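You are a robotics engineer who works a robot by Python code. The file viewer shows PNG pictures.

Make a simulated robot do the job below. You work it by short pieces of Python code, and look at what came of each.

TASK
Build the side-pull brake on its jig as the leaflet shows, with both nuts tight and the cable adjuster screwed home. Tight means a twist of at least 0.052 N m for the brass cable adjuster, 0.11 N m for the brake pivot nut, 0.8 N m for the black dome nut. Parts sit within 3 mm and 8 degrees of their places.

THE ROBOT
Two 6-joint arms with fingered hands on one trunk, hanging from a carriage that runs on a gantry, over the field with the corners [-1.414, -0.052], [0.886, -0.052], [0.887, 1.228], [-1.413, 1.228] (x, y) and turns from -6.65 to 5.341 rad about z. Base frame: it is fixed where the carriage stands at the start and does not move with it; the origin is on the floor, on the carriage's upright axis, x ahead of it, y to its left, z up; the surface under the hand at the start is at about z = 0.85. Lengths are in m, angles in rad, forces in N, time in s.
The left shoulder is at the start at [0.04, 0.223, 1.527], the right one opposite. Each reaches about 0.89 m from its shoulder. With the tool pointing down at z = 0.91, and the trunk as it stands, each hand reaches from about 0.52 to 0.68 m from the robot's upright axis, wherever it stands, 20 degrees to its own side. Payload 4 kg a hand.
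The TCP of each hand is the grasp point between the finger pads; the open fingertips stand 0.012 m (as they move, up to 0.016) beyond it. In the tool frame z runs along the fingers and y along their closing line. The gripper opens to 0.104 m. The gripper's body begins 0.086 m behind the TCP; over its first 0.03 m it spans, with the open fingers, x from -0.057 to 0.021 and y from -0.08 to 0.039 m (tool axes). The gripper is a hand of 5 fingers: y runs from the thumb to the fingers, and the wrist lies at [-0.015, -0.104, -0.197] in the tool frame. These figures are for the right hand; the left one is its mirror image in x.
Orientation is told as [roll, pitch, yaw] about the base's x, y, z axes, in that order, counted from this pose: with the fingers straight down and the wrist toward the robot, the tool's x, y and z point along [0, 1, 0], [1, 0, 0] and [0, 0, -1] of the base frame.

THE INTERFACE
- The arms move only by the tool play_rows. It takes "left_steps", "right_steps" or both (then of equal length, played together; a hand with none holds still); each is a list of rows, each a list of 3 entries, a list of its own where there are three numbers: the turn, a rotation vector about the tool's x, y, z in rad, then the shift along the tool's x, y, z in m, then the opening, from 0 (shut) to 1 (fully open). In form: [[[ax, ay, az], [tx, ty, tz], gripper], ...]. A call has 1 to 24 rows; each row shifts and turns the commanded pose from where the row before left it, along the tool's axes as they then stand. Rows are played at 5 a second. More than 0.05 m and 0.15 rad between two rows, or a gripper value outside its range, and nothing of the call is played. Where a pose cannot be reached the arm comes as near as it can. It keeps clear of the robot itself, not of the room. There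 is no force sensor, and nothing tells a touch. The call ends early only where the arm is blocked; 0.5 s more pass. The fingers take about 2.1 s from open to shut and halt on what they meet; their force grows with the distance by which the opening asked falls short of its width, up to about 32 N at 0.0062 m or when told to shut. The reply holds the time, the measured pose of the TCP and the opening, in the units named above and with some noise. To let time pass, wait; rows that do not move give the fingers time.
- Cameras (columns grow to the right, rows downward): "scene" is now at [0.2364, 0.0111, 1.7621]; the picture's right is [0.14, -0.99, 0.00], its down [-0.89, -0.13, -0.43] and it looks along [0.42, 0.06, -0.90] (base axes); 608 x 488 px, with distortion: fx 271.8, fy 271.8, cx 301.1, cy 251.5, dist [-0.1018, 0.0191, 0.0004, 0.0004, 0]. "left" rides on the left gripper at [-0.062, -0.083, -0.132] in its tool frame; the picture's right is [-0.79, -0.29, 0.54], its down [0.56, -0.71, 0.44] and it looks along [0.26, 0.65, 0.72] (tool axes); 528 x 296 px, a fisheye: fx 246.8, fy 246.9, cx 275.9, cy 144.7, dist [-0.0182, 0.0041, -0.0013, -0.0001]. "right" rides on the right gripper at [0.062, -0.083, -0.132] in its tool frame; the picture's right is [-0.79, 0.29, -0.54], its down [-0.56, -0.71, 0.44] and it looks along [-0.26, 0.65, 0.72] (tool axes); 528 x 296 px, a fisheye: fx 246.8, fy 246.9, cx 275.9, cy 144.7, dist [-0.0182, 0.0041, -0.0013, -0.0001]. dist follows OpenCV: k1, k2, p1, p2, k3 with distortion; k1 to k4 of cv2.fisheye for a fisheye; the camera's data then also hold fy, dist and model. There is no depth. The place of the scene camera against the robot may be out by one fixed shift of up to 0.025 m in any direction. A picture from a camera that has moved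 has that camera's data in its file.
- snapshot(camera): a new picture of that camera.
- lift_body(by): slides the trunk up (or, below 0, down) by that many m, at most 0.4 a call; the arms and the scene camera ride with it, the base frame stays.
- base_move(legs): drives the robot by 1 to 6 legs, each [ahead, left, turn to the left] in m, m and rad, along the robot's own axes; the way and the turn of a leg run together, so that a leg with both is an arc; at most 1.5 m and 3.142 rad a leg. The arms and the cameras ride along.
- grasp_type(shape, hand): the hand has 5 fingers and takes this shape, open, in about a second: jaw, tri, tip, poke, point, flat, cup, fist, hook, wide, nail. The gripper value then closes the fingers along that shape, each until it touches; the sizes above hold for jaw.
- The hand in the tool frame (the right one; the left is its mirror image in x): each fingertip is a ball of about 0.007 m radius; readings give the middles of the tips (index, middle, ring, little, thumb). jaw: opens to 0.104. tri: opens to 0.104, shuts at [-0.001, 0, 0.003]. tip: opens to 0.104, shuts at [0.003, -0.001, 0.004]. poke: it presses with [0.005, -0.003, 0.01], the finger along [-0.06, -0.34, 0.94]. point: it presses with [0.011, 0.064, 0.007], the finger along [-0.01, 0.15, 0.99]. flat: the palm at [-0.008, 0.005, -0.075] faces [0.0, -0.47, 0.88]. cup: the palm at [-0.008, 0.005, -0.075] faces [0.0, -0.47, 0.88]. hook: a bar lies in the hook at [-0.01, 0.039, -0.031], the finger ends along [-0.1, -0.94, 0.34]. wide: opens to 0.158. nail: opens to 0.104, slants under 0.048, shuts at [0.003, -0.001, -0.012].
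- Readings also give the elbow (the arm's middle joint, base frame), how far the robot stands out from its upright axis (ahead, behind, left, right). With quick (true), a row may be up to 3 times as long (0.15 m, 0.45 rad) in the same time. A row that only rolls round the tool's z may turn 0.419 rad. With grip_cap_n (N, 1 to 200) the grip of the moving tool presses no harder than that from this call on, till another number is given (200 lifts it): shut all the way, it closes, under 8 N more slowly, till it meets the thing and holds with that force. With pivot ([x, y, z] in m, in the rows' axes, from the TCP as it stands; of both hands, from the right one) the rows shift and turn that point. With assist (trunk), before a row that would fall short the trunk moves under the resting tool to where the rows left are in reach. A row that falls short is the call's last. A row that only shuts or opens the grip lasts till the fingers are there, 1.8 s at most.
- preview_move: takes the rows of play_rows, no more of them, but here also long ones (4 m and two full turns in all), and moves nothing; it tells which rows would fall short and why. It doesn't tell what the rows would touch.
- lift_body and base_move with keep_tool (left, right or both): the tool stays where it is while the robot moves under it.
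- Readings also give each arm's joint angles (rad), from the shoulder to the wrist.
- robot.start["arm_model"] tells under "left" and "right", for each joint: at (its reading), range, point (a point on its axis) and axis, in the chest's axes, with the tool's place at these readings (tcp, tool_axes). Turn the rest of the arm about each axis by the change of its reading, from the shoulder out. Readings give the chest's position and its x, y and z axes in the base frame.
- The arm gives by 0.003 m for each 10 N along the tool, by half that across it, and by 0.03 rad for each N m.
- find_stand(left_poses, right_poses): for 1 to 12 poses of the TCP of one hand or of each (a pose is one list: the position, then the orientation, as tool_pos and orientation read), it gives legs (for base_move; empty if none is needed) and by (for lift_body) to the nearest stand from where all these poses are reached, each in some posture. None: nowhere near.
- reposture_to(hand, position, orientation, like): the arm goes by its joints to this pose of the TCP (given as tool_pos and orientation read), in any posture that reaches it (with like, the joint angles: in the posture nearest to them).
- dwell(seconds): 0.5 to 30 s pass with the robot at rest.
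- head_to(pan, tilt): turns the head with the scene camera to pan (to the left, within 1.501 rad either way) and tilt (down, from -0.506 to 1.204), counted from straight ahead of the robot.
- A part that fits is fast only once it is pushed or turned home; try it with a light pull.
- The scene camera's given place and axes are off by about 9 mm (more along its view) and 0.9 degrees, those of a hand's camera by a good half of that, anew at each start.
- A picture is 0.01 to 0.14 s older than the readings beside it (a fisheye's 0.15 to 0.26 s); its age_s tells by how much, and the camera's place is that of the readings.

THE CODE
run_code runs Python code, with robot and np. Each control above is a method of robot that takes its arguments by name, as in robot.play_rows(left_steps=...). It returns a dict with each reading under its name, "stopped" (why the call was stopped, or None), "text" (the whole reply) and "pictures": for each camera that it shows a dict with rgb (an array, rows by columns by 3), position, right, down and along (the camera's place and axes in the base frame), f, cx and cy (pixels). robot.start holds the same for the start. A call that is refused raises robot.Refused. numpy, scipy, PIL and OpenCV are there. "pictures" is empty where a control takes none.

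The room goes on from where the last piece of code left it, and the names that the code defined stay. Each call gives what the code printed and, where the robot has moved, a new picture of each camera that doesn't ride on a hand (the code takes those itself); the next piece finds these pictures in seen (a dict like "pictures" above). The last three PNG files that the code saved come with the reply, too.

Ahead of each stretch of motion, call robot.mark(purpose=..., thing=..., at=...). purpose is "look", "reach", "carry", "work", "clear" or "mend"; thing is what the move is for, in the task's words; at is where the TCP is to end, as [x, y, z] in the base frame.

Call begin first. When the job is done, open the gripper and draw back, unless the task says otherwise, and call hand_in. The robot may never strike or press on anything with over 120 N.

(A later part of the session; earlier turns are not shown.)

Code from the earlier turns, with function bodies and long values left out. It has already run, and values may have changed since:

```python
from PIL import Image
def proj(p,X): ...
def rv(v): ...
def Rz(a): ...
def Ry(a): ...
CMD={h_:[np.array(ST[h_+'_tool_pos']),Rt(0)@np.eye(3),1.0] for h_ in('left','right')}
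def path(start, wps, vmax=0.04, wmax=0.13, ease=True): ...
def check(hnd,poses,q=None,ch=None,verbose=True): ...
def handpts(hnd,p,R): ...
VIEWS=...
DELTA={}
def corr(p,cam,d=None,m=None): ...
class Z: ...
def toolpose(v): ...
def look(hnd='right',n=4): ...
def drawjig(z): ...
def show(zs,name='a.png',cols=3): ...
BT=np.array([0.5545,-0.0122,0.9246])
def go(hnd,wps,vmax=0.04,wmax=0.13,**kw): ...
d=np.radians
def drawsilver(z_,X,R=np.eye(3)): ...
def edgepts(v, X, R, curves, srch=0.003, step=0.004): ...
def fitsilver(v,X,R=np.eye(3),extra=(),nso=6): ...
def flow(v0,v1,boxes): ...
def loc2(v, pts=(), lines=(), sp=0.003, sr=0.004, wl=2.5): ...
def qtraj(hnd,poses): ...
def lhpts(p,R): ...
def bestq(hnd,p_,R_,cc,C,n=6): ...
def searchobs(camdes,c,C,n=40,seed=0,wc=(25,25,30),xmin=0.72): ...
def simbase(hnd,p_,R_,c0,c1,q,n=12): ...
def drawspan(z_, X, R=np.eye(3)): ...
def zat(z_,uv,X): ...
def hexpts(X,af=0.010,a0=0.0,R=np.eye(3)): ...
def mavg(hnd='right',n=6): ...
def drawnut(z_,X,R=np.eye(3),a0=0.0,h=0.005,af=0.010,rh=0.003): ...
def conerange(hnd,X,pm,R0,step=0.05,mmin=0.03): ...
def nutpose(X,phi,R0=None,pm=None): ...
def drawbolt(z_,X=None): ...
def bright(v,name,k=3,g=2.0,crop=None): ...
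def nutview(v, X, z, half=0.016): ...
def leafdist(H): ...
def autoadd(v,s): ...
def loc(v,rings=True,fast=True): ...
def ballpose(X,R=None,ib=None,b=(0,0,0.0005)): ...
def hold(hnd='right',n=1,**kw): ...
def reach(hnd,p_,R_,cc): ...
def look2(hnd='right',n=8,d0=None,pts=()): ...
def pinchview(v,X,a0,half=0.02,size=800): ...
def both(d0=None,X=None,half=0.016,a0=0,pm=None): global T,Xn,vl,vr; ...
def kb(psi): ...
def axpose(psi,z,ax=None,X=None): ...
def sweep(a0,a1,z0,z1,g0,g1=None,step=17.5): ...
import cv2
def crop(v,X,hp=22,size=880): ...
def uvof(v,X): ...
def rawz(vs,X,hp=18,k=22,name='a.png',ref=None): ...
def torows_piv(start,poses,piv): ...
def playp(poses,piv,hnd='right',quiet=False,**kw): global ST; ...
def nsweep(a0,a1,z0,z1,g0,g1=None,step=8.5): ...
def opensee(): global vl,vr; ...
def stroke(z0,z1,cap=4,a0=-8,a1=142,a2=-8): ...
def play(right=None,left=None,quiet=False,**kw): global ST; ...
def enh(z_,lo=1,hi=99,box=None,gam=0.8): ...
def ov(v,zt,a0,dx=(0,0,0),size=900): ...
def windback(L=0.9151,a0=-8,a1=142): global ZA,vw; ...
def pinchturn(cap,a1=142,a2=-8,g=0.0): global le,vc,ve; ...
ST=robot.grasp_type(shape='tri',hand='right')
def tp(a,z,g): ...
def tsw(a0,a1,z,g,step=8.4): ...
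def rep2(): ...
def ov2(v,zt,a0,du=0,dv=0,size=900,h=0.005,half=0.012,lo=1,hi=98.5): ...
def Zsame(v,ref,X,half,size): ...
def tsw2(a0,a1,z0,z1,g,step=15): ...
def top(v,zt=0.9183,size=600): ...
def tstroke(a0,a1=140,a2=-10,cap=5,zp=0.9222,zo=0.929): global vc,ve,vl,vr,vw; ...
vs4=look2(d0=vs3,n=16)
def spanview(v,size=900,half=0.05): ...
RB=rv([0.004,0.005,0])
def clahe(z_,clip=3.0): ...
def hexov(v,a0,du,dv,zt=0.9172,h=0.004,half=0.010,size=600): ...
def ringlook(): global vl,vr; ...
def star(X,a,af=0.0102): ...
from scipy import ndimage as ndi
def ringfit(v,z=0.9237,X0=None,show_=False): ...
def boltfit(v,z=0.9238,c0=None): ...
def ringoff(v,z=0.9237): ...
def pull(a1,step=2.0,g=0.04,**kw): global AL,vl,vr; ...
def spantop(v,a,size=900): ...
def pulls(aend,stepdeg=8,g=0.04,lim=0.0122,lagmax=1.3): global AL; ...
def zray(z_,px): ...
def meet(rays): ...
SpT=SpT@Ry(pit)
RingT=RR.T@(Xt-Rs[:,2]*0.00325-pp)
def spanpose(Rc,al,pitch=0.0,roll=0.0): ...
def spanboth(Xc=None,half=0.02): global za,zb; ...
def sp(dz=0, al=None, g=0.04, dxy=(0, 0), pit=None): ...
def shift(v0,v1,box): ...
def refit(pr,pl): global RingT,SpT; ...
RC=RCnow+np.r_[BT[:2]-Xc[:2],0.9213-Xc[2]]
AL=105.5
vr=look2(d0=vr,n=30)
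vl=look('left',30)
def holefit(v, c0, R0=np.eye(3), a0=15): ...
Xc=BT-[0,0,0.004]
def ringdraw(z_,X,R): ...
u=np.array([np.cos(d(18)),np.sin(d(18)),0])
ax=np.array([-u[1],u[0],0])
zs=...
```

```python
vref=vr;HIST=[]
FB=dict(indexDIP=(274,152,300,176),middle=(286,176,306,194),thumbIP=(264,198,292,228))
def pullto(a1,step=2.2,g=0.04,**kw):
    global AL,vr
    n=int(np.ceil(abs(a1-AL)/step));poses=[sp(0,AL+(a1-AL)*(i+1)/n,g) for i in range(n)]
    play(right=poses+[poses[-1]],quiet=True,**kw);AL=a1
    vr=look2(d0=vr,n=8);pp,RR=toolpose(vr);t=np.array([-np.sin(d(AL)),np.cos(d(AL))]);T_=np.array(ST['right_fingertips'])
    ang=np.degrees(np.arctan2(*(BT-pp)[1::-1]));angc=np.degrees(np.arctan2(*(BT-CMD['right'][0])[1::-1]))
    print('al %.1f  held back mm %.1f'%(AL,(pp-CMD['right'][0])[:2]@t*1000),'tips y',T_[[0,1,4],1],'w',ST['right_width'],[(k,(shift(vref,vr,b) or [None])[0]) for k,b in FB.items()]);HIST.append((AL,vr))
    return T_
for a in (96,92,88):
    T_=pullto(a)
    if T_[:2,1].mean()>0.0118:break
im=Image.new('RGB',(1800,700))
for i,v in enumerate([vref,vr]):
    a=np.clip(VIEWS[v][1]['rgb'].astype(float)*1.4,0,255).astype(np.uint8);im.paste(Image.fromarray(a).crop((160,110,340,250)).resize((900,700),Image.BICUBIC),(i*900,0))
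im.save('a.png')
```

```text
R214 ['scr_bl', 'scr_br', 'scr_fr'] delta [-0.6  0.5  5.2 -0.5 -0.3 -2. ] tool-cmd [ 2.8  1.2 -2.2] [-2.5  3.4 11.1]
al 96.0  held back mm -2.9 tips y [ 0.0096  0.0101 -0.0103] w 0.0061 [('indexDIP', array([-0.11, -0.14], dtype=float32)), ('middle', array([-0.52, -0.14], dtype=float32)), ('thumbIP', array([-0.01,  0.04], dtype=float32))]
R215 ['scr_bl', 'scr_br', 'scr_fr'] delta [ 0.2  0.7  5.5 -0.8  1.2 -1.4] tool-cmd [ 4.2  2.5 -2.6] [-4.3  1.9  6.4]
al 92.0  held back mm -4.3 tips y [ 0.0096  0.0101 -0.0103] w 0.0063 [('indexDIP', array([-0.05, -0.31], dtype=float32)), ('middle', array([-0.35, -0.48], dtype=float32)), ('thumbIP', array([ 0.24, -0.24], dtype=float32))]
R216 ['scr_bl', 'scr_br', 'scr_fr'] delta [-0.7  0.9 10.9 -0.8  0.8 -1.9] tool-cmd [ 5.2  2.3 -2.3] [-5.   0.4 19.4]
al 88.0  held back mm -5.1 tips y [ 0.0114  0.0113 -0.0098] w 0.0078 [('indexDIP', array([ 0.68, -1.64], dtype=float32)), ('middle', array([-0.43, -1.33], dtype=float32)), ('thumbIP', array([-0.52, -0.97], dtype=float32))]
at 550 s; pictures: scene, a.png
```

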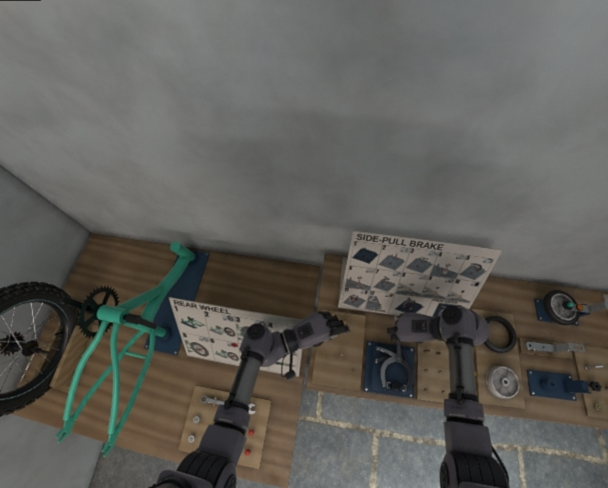

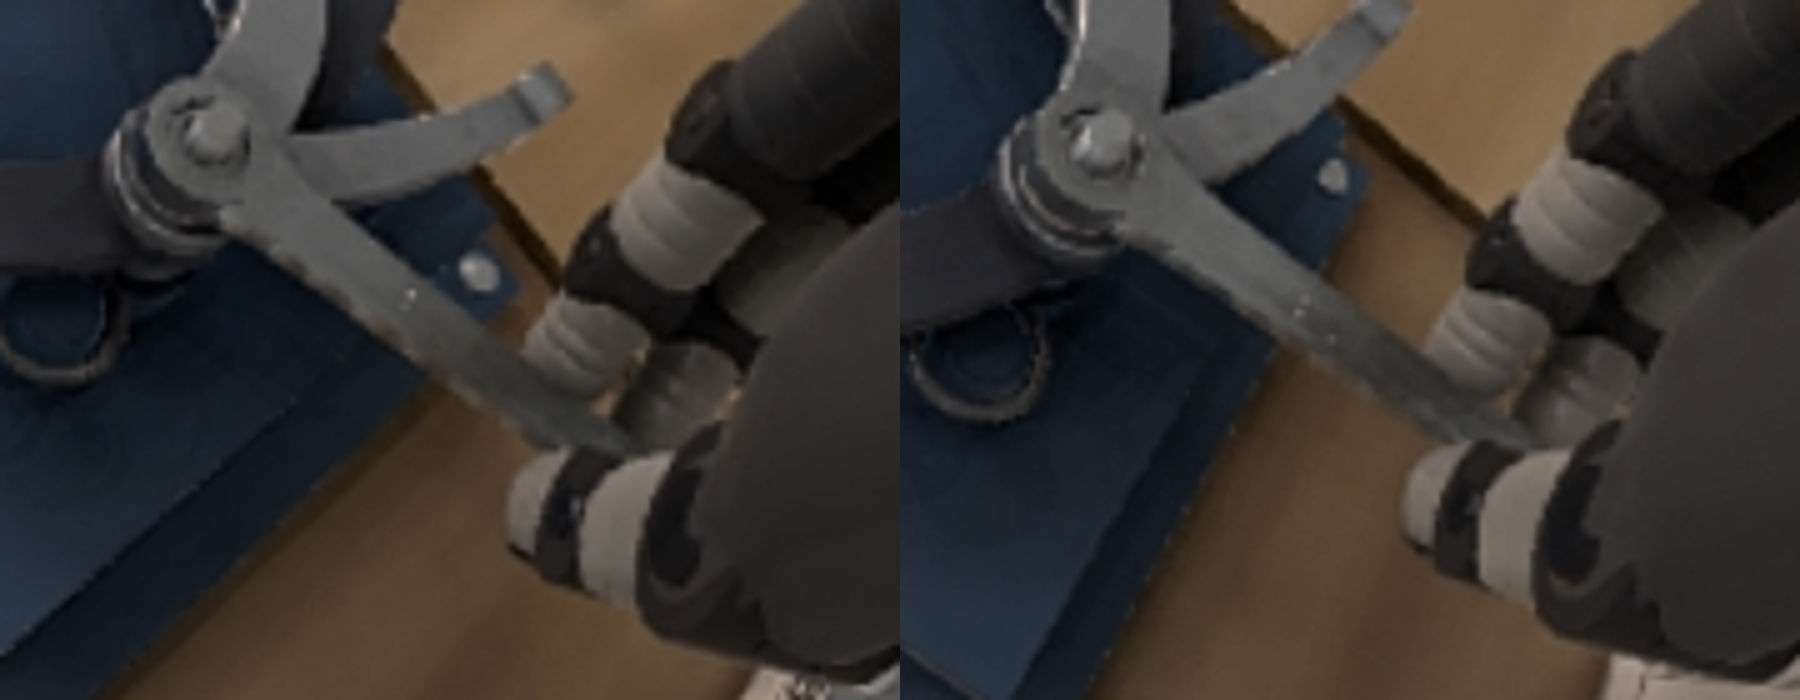

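```python
vr=look2(d0='R199',n=20);vl=look('left',16);print(mavg(n=2),np.array(ST['right_fingertips'])[[0,1,4]].tolist())
print([(k,(shift(vref,vr,b) or [None])[0]) for k,b in FB.items()])
for nm,box in dict(scr_bl=(384,228,404,248),scr_fl=(504,196,524,216),peg=(456,228,476,256),eye=(386,176,406,196),holder=(476,138,500,172),darkclamp=(422,172,442,190),leaf=(336,150,380,196)).items():
    print(nm,[shift('L149',v,box) for v in ('L166',vl)])
show([drawjig(Z(vr,np.array([0.562,0.0,0.8525]),0.1,'top',900)),spantop(vr,AL)],cols=2)
```

```text
R217 ['scr_bl', 'scr_br', 'scr_fr'] delta [-0.2  0.5  7.1 -0.8  0.9 -2. ] tool-cmd [ 5.   2.1 -2.4] [-4.5  0.  15.6]
(array([ 5.4033,  0.6217, -0.309 ]), array([-4.3512, -0.4559,  8.5742])) [[0.0061, 0.0114, 0.0028], [-0.0099, 0.0113, 0.0042], [0.0004, -0.0098, 0.0022]]
[('indexDIP', array([ 0.68, -1.64], dtype=float32)), ('middle', array([-0.41, -1.34], dtype=float32)), ('thumbIP', array([-0.52, -0.94], dtype=float32))]
scr_bl [(array([ 0.32, -0.07], dtype=float32), 0.978), (array([ 0.18, -0.61], dtype=float32), 0.989)]
scr_fl [(array([-0.33, -0.19], dtype=float32), 0.98), (array([-0.45, -0.58], dtype=float32), 0.976)]
peg [(array([-0.14, -0.37], dtype=float32), 0.985), (array([-0.25, -0.87], dtype=float32), 0.979)]
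eye [(array([ 0.14, -0.2 ], dtype=float32), 0.942), (array([-0.17, -0.52], dtype=float32), 0.9)]
holder [(array([-0.24, -0.27], dtype=float32), 0.958), (array([-0.45, -0.6 ], dtype=float32), 0.962)]
darkclamp [(array([ 0.77, -0.78], dtype=float32), 0.988), (array([ 0.05, -1.18], dtype=float32), 0.991)]
leaf [(array([0.43, 1.45], dtype=float32), 0.42), (array([-0.43,  0.71], dtype=float32), 0.486)]
at 550 s; pictures: a.png
```

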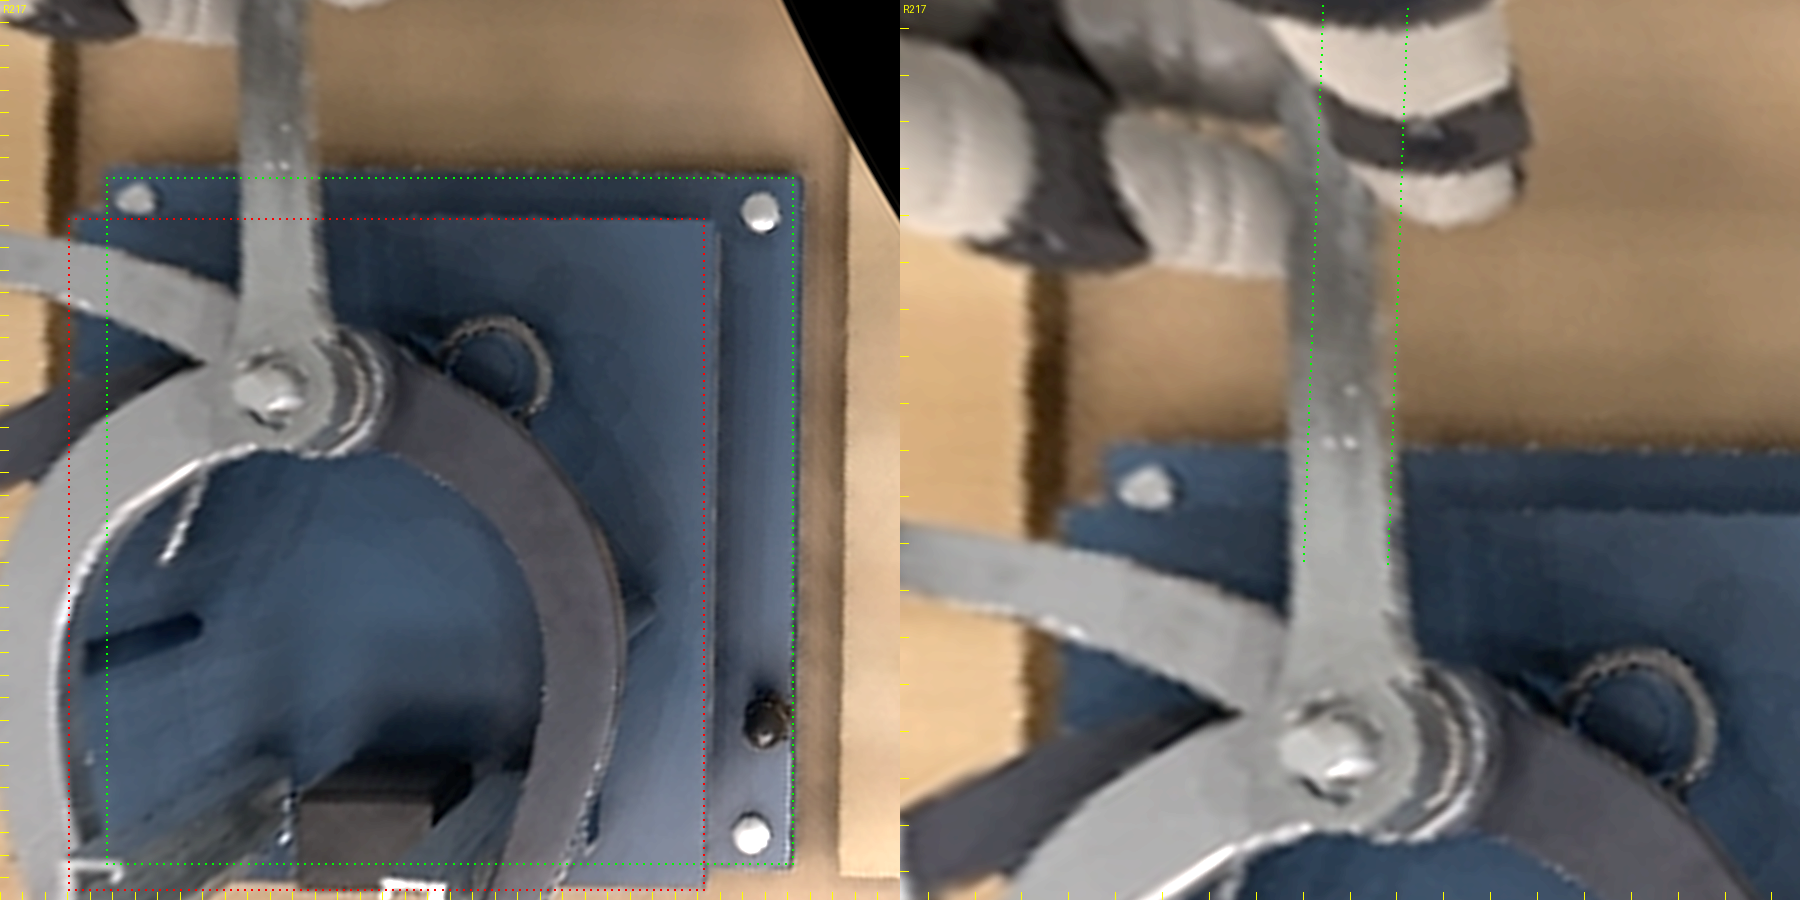

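```python
robot.mark(purpose='carry',thing='spanner',at=[0.3865,-0.1137,0.874])
play(right=[sp(0,91),sp(0,94),sp(0,97),sp(0.002,98),sp(0.005,98),sp(0.009,98),sp(0.014,97),sp(0.018,93),sp(0.018,93),sp(0.018,93)]);AL=93;RC[2]+=0.018
vr=look2(d0='R199',n=16);vl=look('left',16);spanboth()
```

```text
right t 552.5 cmd [ 0.557  -0.0776  0.9414] meas-cmd mm [ 4.2 -0.4  0.8] rot mrad [-7. -0.  2.] w 0.0046 chest z 1.5494 stopped None
R218 ['scr_bl', 'scr_br', 'scr_fr'] delta [ 1.1  0.5  0.2 -0.8  1.4 -1.1] tool-cmd [ 3.   1.1 -2.2] [-5.4  1.1  0.4]
ring [ 0.5539 -0.014   0.9341] al 93.0 up [0.006 0.001 1.   ]
at 552 s; pictures: scene, a.png
```

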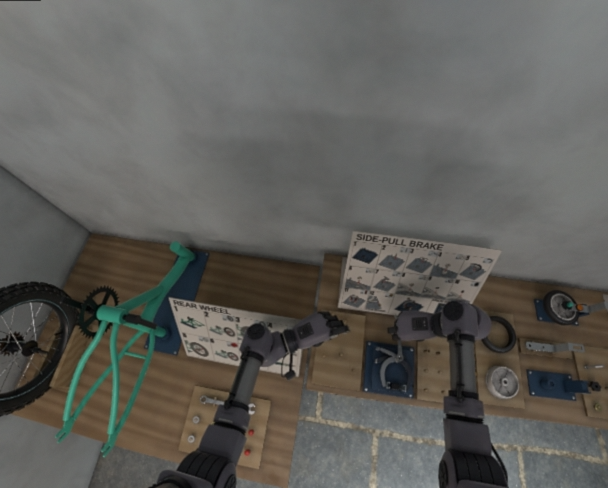

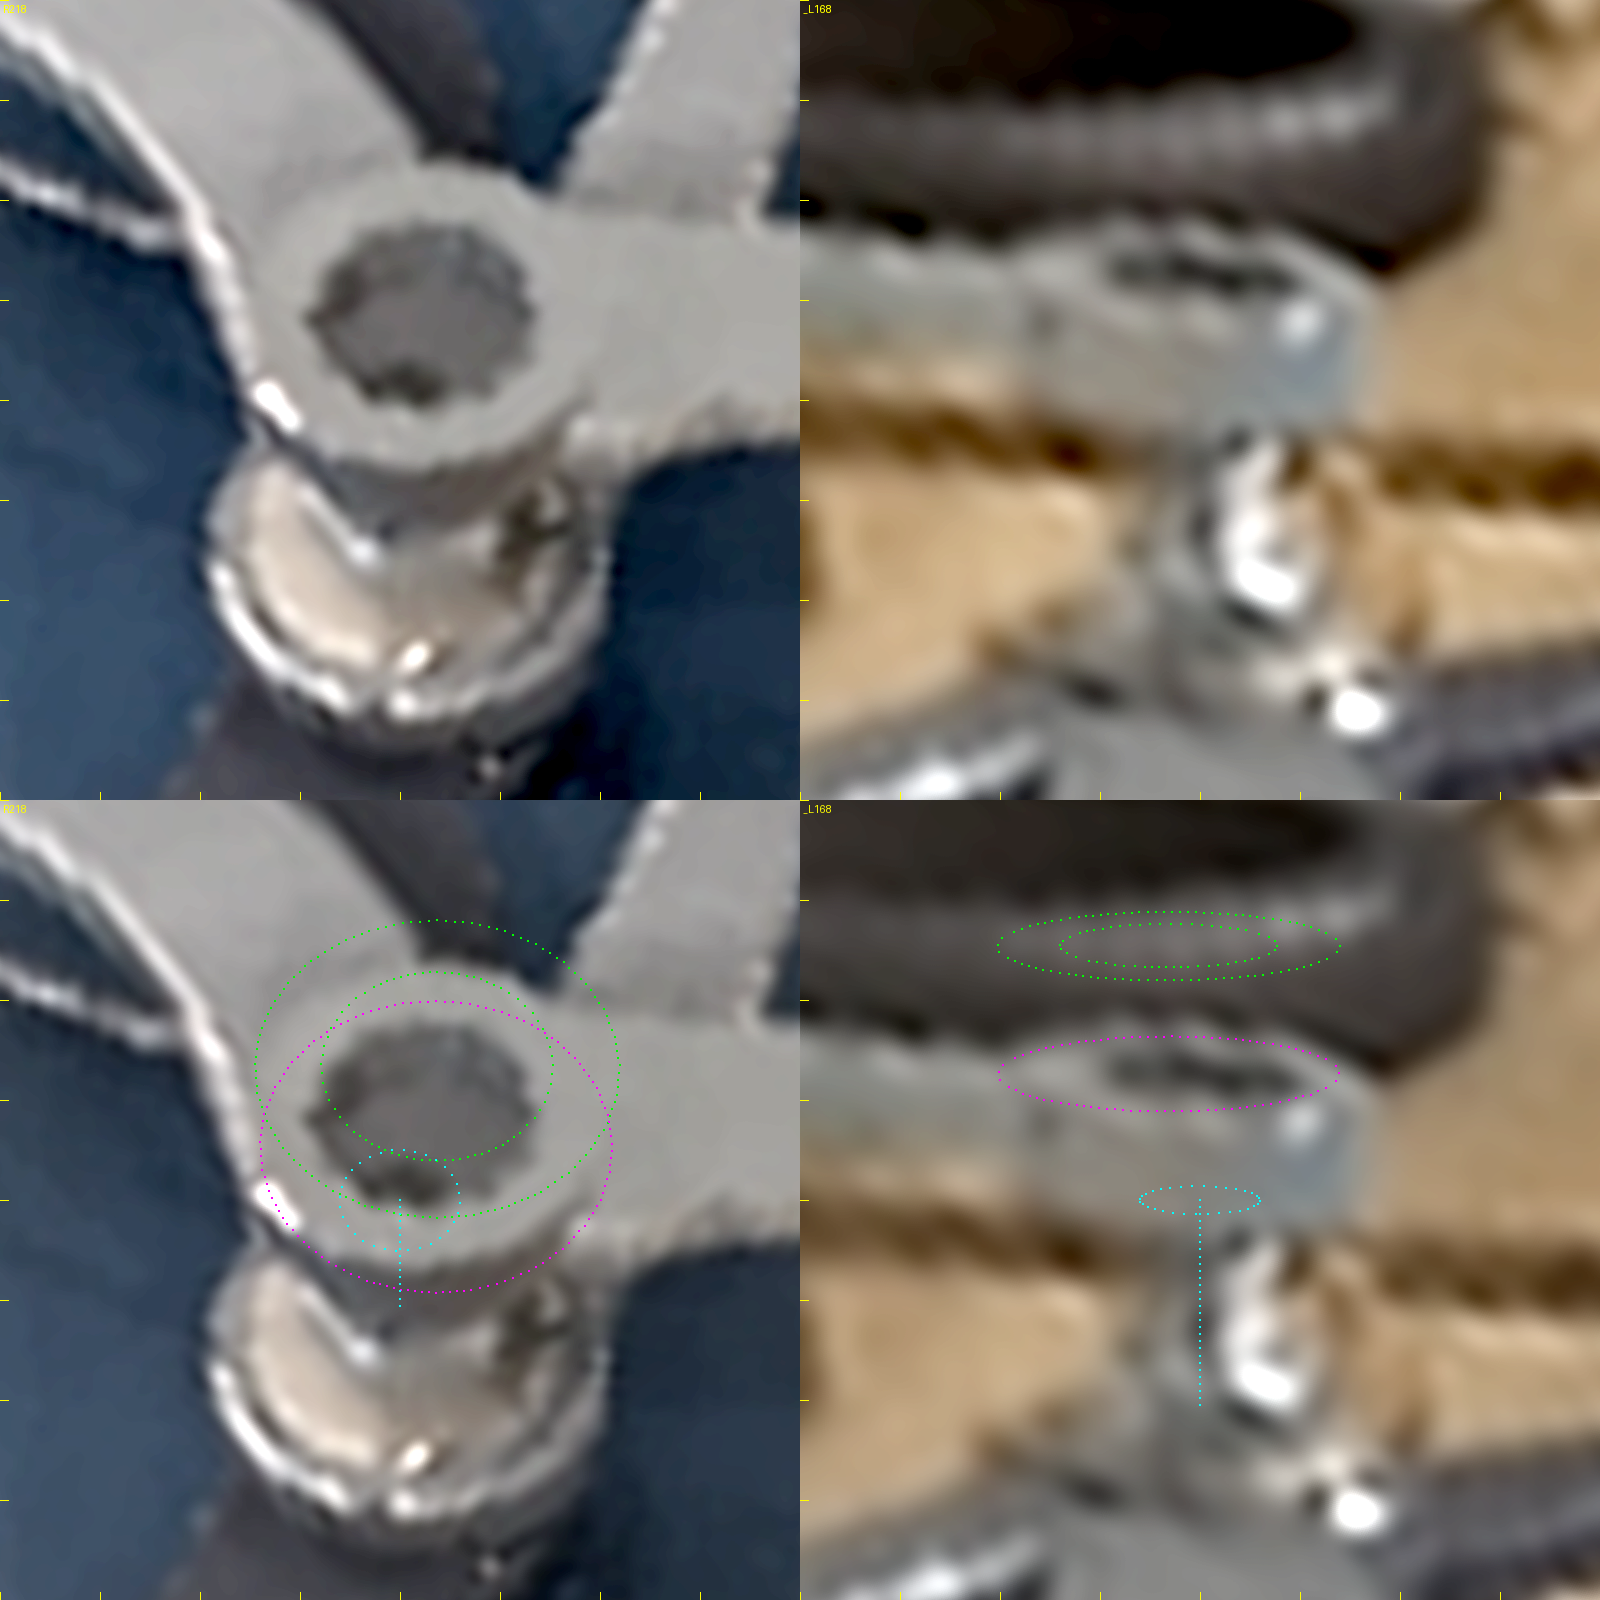

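```python
Xc=refit((423-5,315),(400-25,272));print(np.array(ST['right_fingertips'])[[0,1,4]].tolist())
im=Image.new('RGB',(1800,700))
a=np.clip(VIEWS[vr][1]['rgb'].astype(float)*1.4,0,255).astype(np.uint8);im.paste(Image.fromarray(a).crop((160,110,340,250)).resize((900,700),Image.BICUBIC),(0,0))
pp,RR=toolpose(vr)
z_=drawspan(enh(Zsame(vl,'L140',np.array([0.557,-0.07,0.93]),0.085,900),0.5,99.5),pp+RR@RingT,RR@SpT);im.paste(z_.im.crop((0,100,900,800)),(900,0));im.save('a.png')
```

```text
[ 0.5552 -0.0132  0.9312] [np.float64(0.13), np.float64(0.13)] pitch 5.3352133833209185
[[0.0057, 0.0093, 0.0044], [-0.0093, 0.0094, 0.0043], [-0.0008, -0.0103, 0.0027]]
at 552 s; pictures: a.png
```

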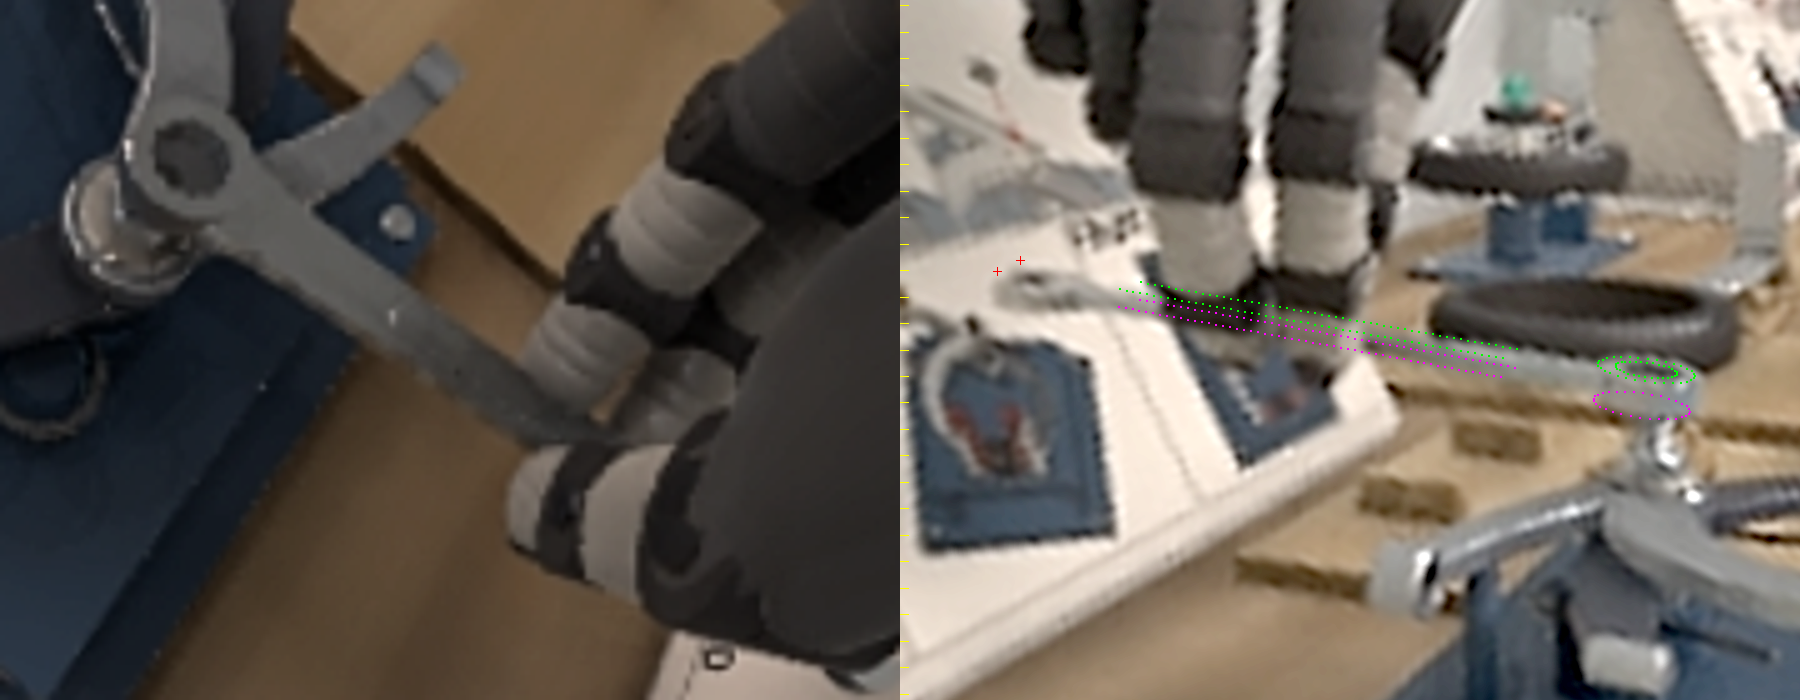

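```python
SpT=SpT@Ry(-d(1.3))
def spanposeB(Rc,al,b,pitch=0.0):
    R=Rz(al)@Ry(pitch)@SpT.T;return np.array(Rc)-R@RingT-np.array(b),RB@R
BRS=np.array([0.003,-0.001,-0.0005]);RREST=np.array([0.4541,-0.1152,0.869])
p,R,g=CMD['right']
p1,R1=spanposeB([0.535,-0.04,0.94],d(62),BRS);p2,R2=spanposeB([0.475,-0.095,0.915],d(15),BRS);p3,R3=spanposeB(RREST+[0,0.001,0.009],d(-1),BRS)
wps=[(p+[0,0,0.005],R@Rz(0.1),0.04),(p1,R1,0.04,0.025),(p2,R2,0.04,0.025),(p3,R3,0.04,0.018),(None,None,None),(None,None,None)]
poses=path(CMD['right'],wps);check('right',poses);print(min(leafdist(handpts('right',p_,R_))[0].min() for p_,R_,g_ in poses),[np.round(p_+R_@(RingT+SpT@[-0.135,0,0]),3).tolist() for p_,R_,g_ in poses[::3]])
go('right',wps,grip_cap_n=5)
vs5=look2(d0=vs4,n=12);vl=look('left',12);pp,RR=toolpose(vs5);Xr=pp+RR@RingT;print(Xr,np.array(ST['right_fingertips'])[[0,1,4]].tolist())
show([spanview(vs5),drawspan(enh(Zsame(vl,'L140',Xr+[-0.04,0,0],0.04,900),0.5,99.5),Xr,RR@SpT)],cols=2)
```

```text
check right n 17 err 0.0000 margin 0.40 jump 0.13 q [-0.07  0.33  1.28  0.53 -0.54 -0.27]
0.012345370041905416 [[0.552, -0.149, 0.944], [0.489, -0.157, 0.941], [0.429, -0.153, 0.933], [0.374, -0.14, 0.923], [0.332, -0.123, 0.903], [0.316, -0.111, 0.879]]
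right t 556.0 cmd [ 0.3872 -0.1135  0.8852] meas-cmd mm [ 4.5 -0.9 -1.4] rot mrad [-10.  -4.   9.] w 0.006 chest z 1.5494 stopped None
R219 ['scr_br'] delta [-0.5  0.4 -0.2 -1.2 -1.3 -0. ] tool-cmd [ 4.4 -0.9  0.1] [-8.1 -5.5  4.9]
[ 0.4555 -0.1139  0.8786] [[0.0055, 0.0097, 0.0028], [-0.0093, 0.0094, 0.0043], [-0.0003, -0.0101, 0.0024]]
at 556 s; pictures: scene, a.png
```

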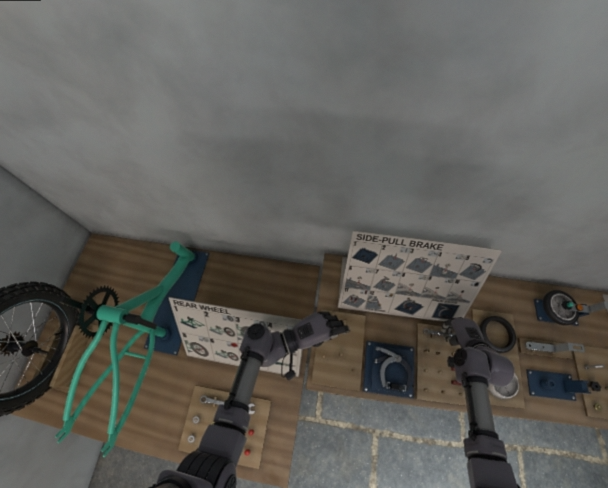

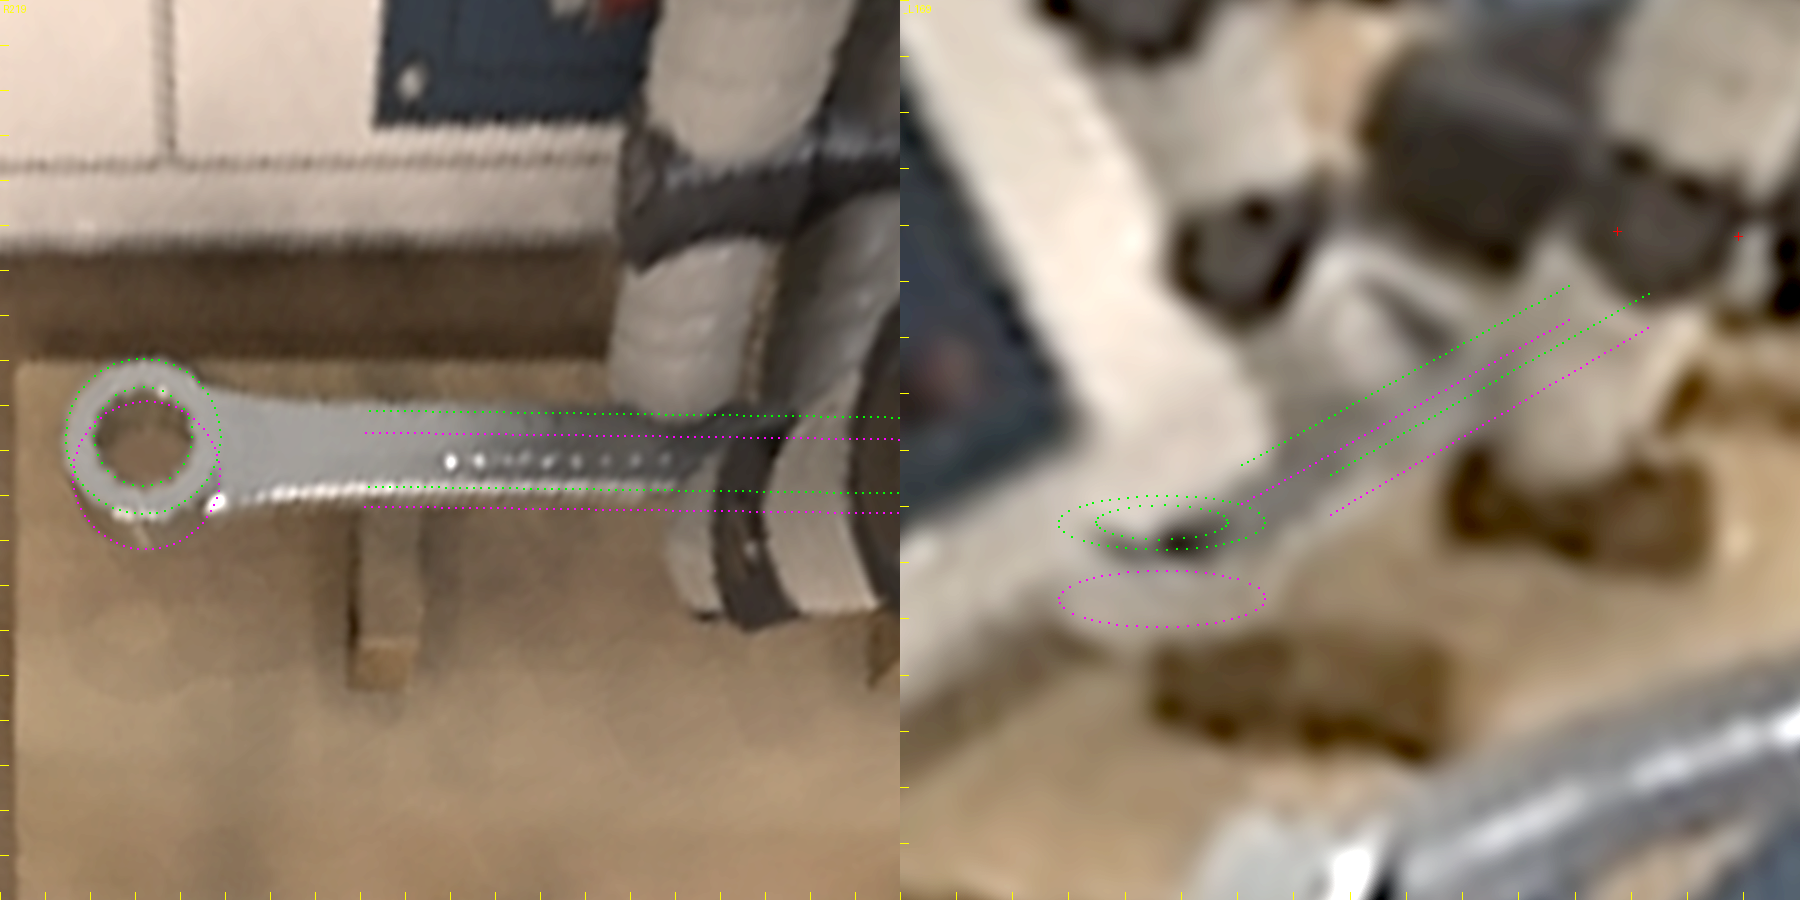

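```python
p,R,g=CMD['right'];p1=p+[-0.0012,-0.0003,-0.009]
play(right=[(p+(p1-p)*t,R,0.04) for t in (0.4,0.75,1,1)]+[(p1,R,0.12),(p1,R,0.2),(p1,R,0.2)])
robot.mark(purpose='clear',thing='spanner',at=list(p1+[0,0.004,0.025]))
go('right',[(p1+[0,0.002,0.024],R,0.2,0.012),(None,None,None)])
vs6=look2(d0=vs5,n=12)
DN=np.array([0.4915,0.056,0.857])
show([drawspan(Z(vs6,np.array([0.42,-0.1155,0.8707]),0.05,'top',900),RREST,Rz(d(-1)))],cols=1)
show([enh(Z(v,DN,0.014,'side',600),0.5,99) for v in ('R105','R108','R112','R124','R217','R207')],name='b.png',cols=3)
for v in ('R105','R108','R112','R124','R217','R207'):
    cam,p_=VIEWS[v];e_=np.array(corr(p_,cam,DELTA[v])['position'])-DN;print(v,'az %.0f el %.0f dist %.3f'%(np.degrees(np.arctan2(e_[1],e_[0])),np.degrees(np.arctan2(e_[2],np.hypot(*e_[:2]))),np.linalg.norm(e_)))
```

```text
right t 558.5 cmd [ 0.386  -0.1138  0.8762] meas-cmd mm [ 4.5 -1.8 -0.3] rot mrad [-10.  -2.   9.] w 0.0208 chest z 1.5494 stopped None
right t 559.5 cmd [ 0.386  -0.1118  0.9002] meas-cmd mm [ 4.2  0.7 -0.7] rot mrad [-7. -2.  8.] w 0.0213 chest z 1.5494 stopped None
R220 ['scr_br'] delta [-0.7  0.7 -0.3 -1.9 -1.8 -0.1] tool-cmd [ 2.8 -2.1 -0.9] [-7.5 -2.1  7.2]
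R105 az 83 el 74 dist 0.168
R108 az 82 el 71 dist 0.155
R112 az 170 el 35 dist 0.210
R124 az 94 el 70 dist 0.149
R217 az -111 el 69 dist 0.201
R207 az -106 el 66 dist 0.211
at 560 s; pictures: scene, a.png, b.png
```

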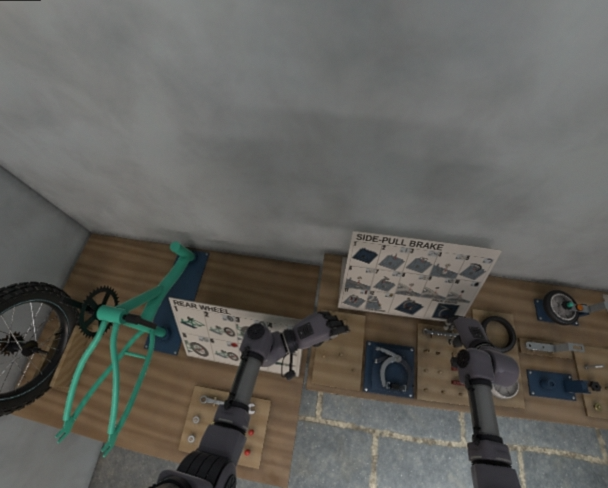

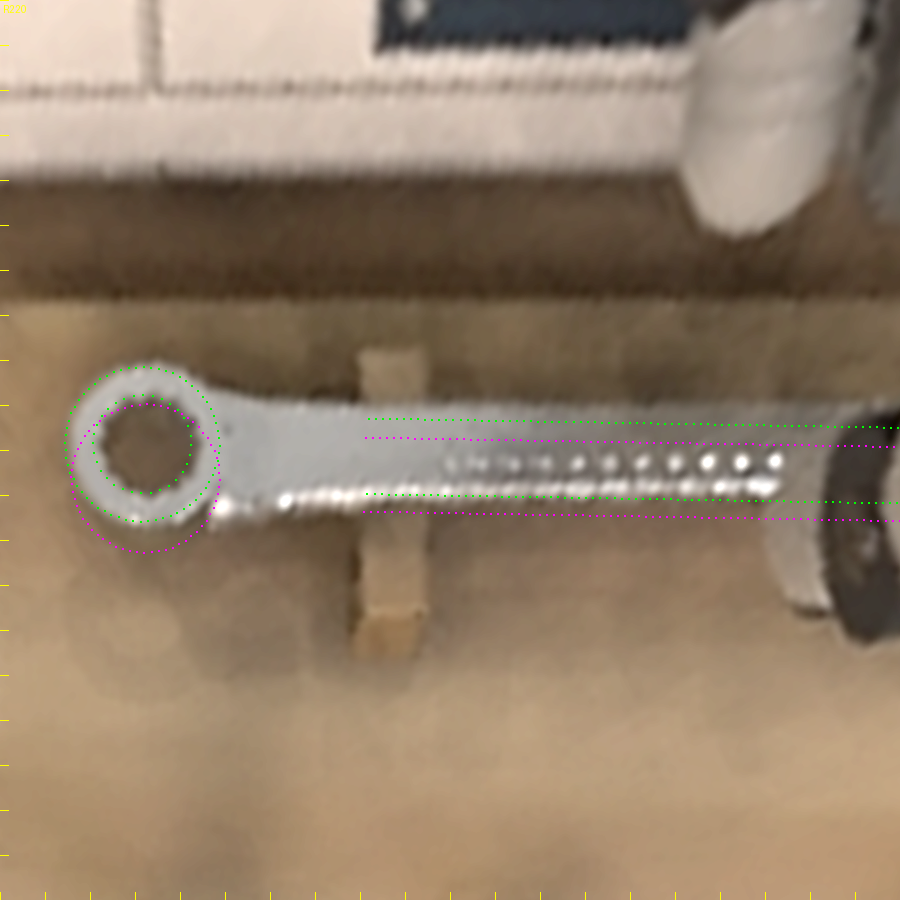

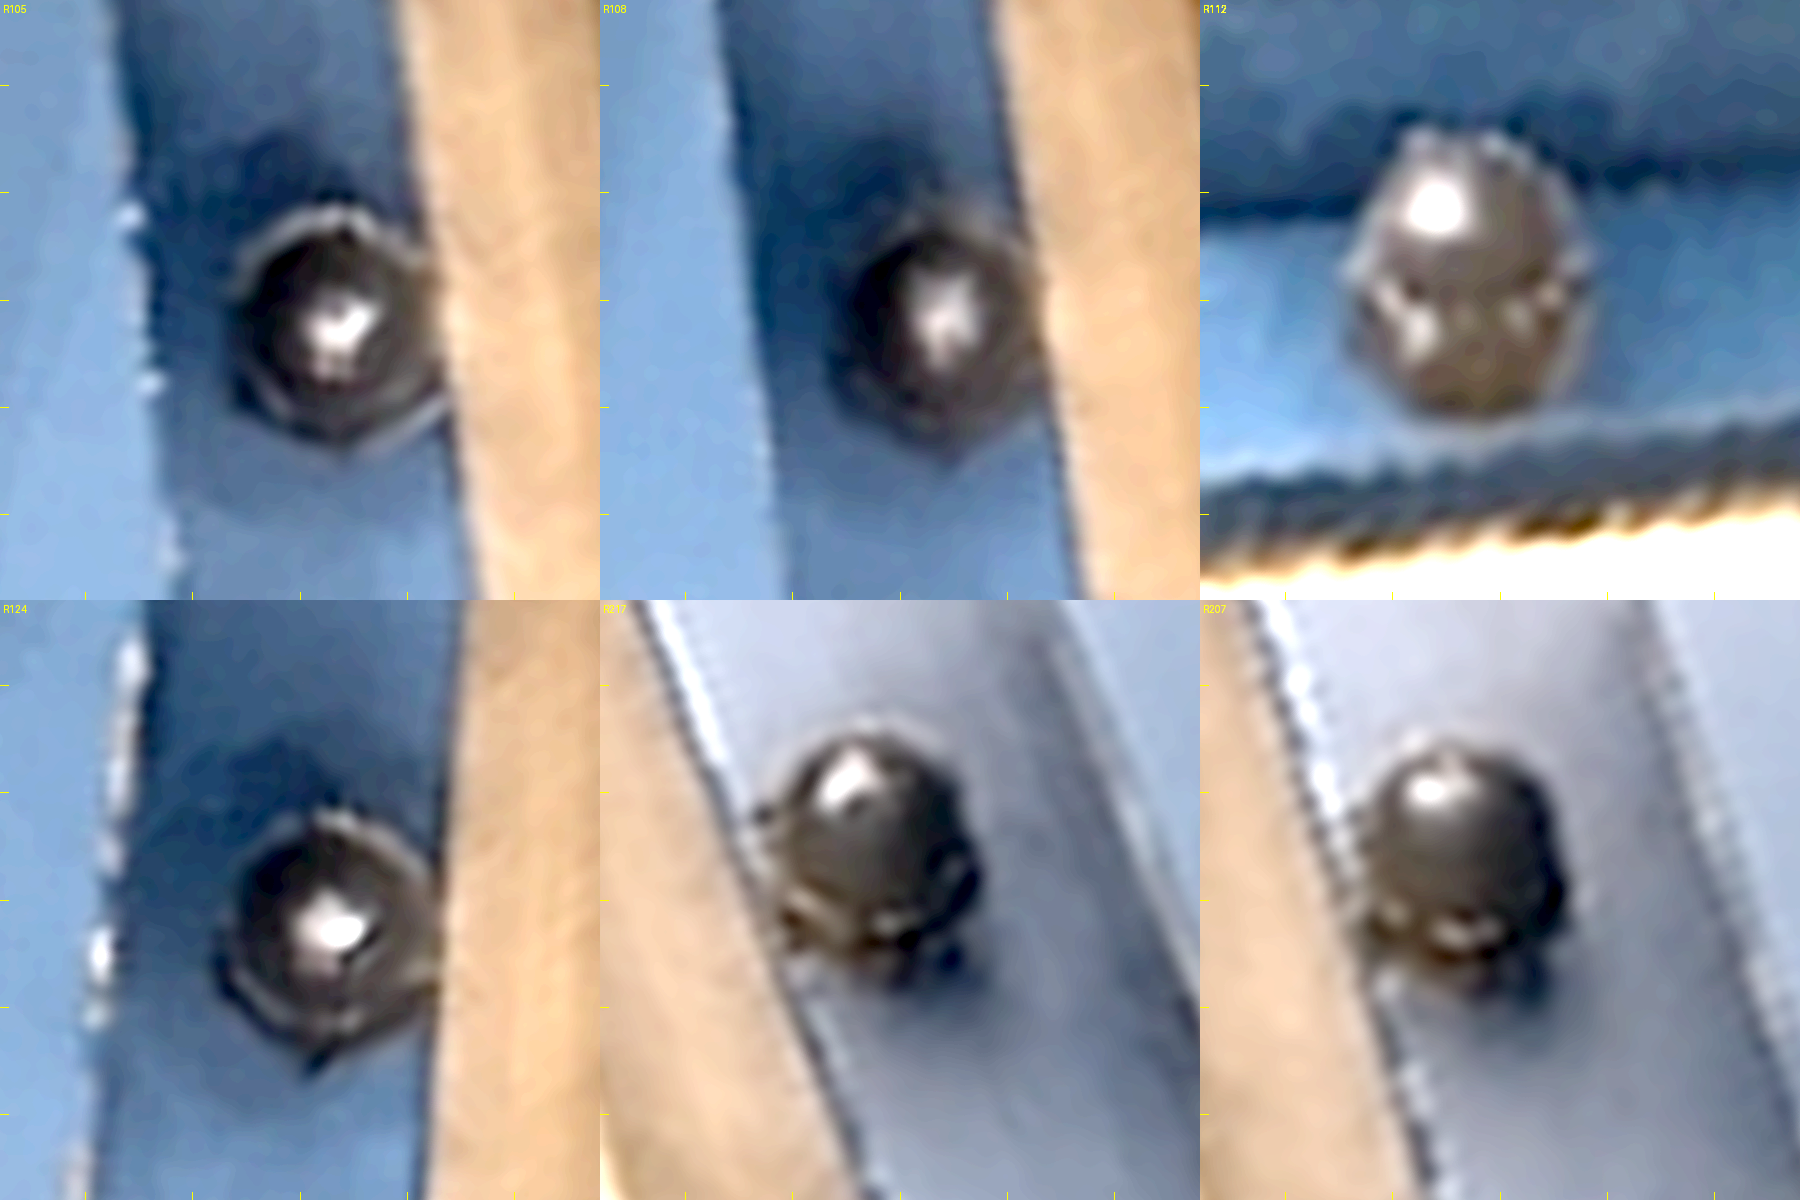

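```python
sc=robot.snapshot(camera='scene')['pictures']['scene']
Image.fromarray(sc['rgb']).resize((1216,976),Image.LANCZOS).save('a.png')
r_=robot.snapshot(camera='right')['pictures']['right'];l_=robot.snapshot(camera='left')['pictures']['left']
im=Image.new('RGB',(1584,1776));im.paste(Image.fromarray(r_['rgb']).resize((1584,888),Image.LANCZOS),(0,0));im.paste(Image.fromarray(l_['rgb']).resize((1584,888),Image.LANCZOS),(0,888));im.save('b.png')
```

```text
at 560 s; pictures: a.png, b.png
```

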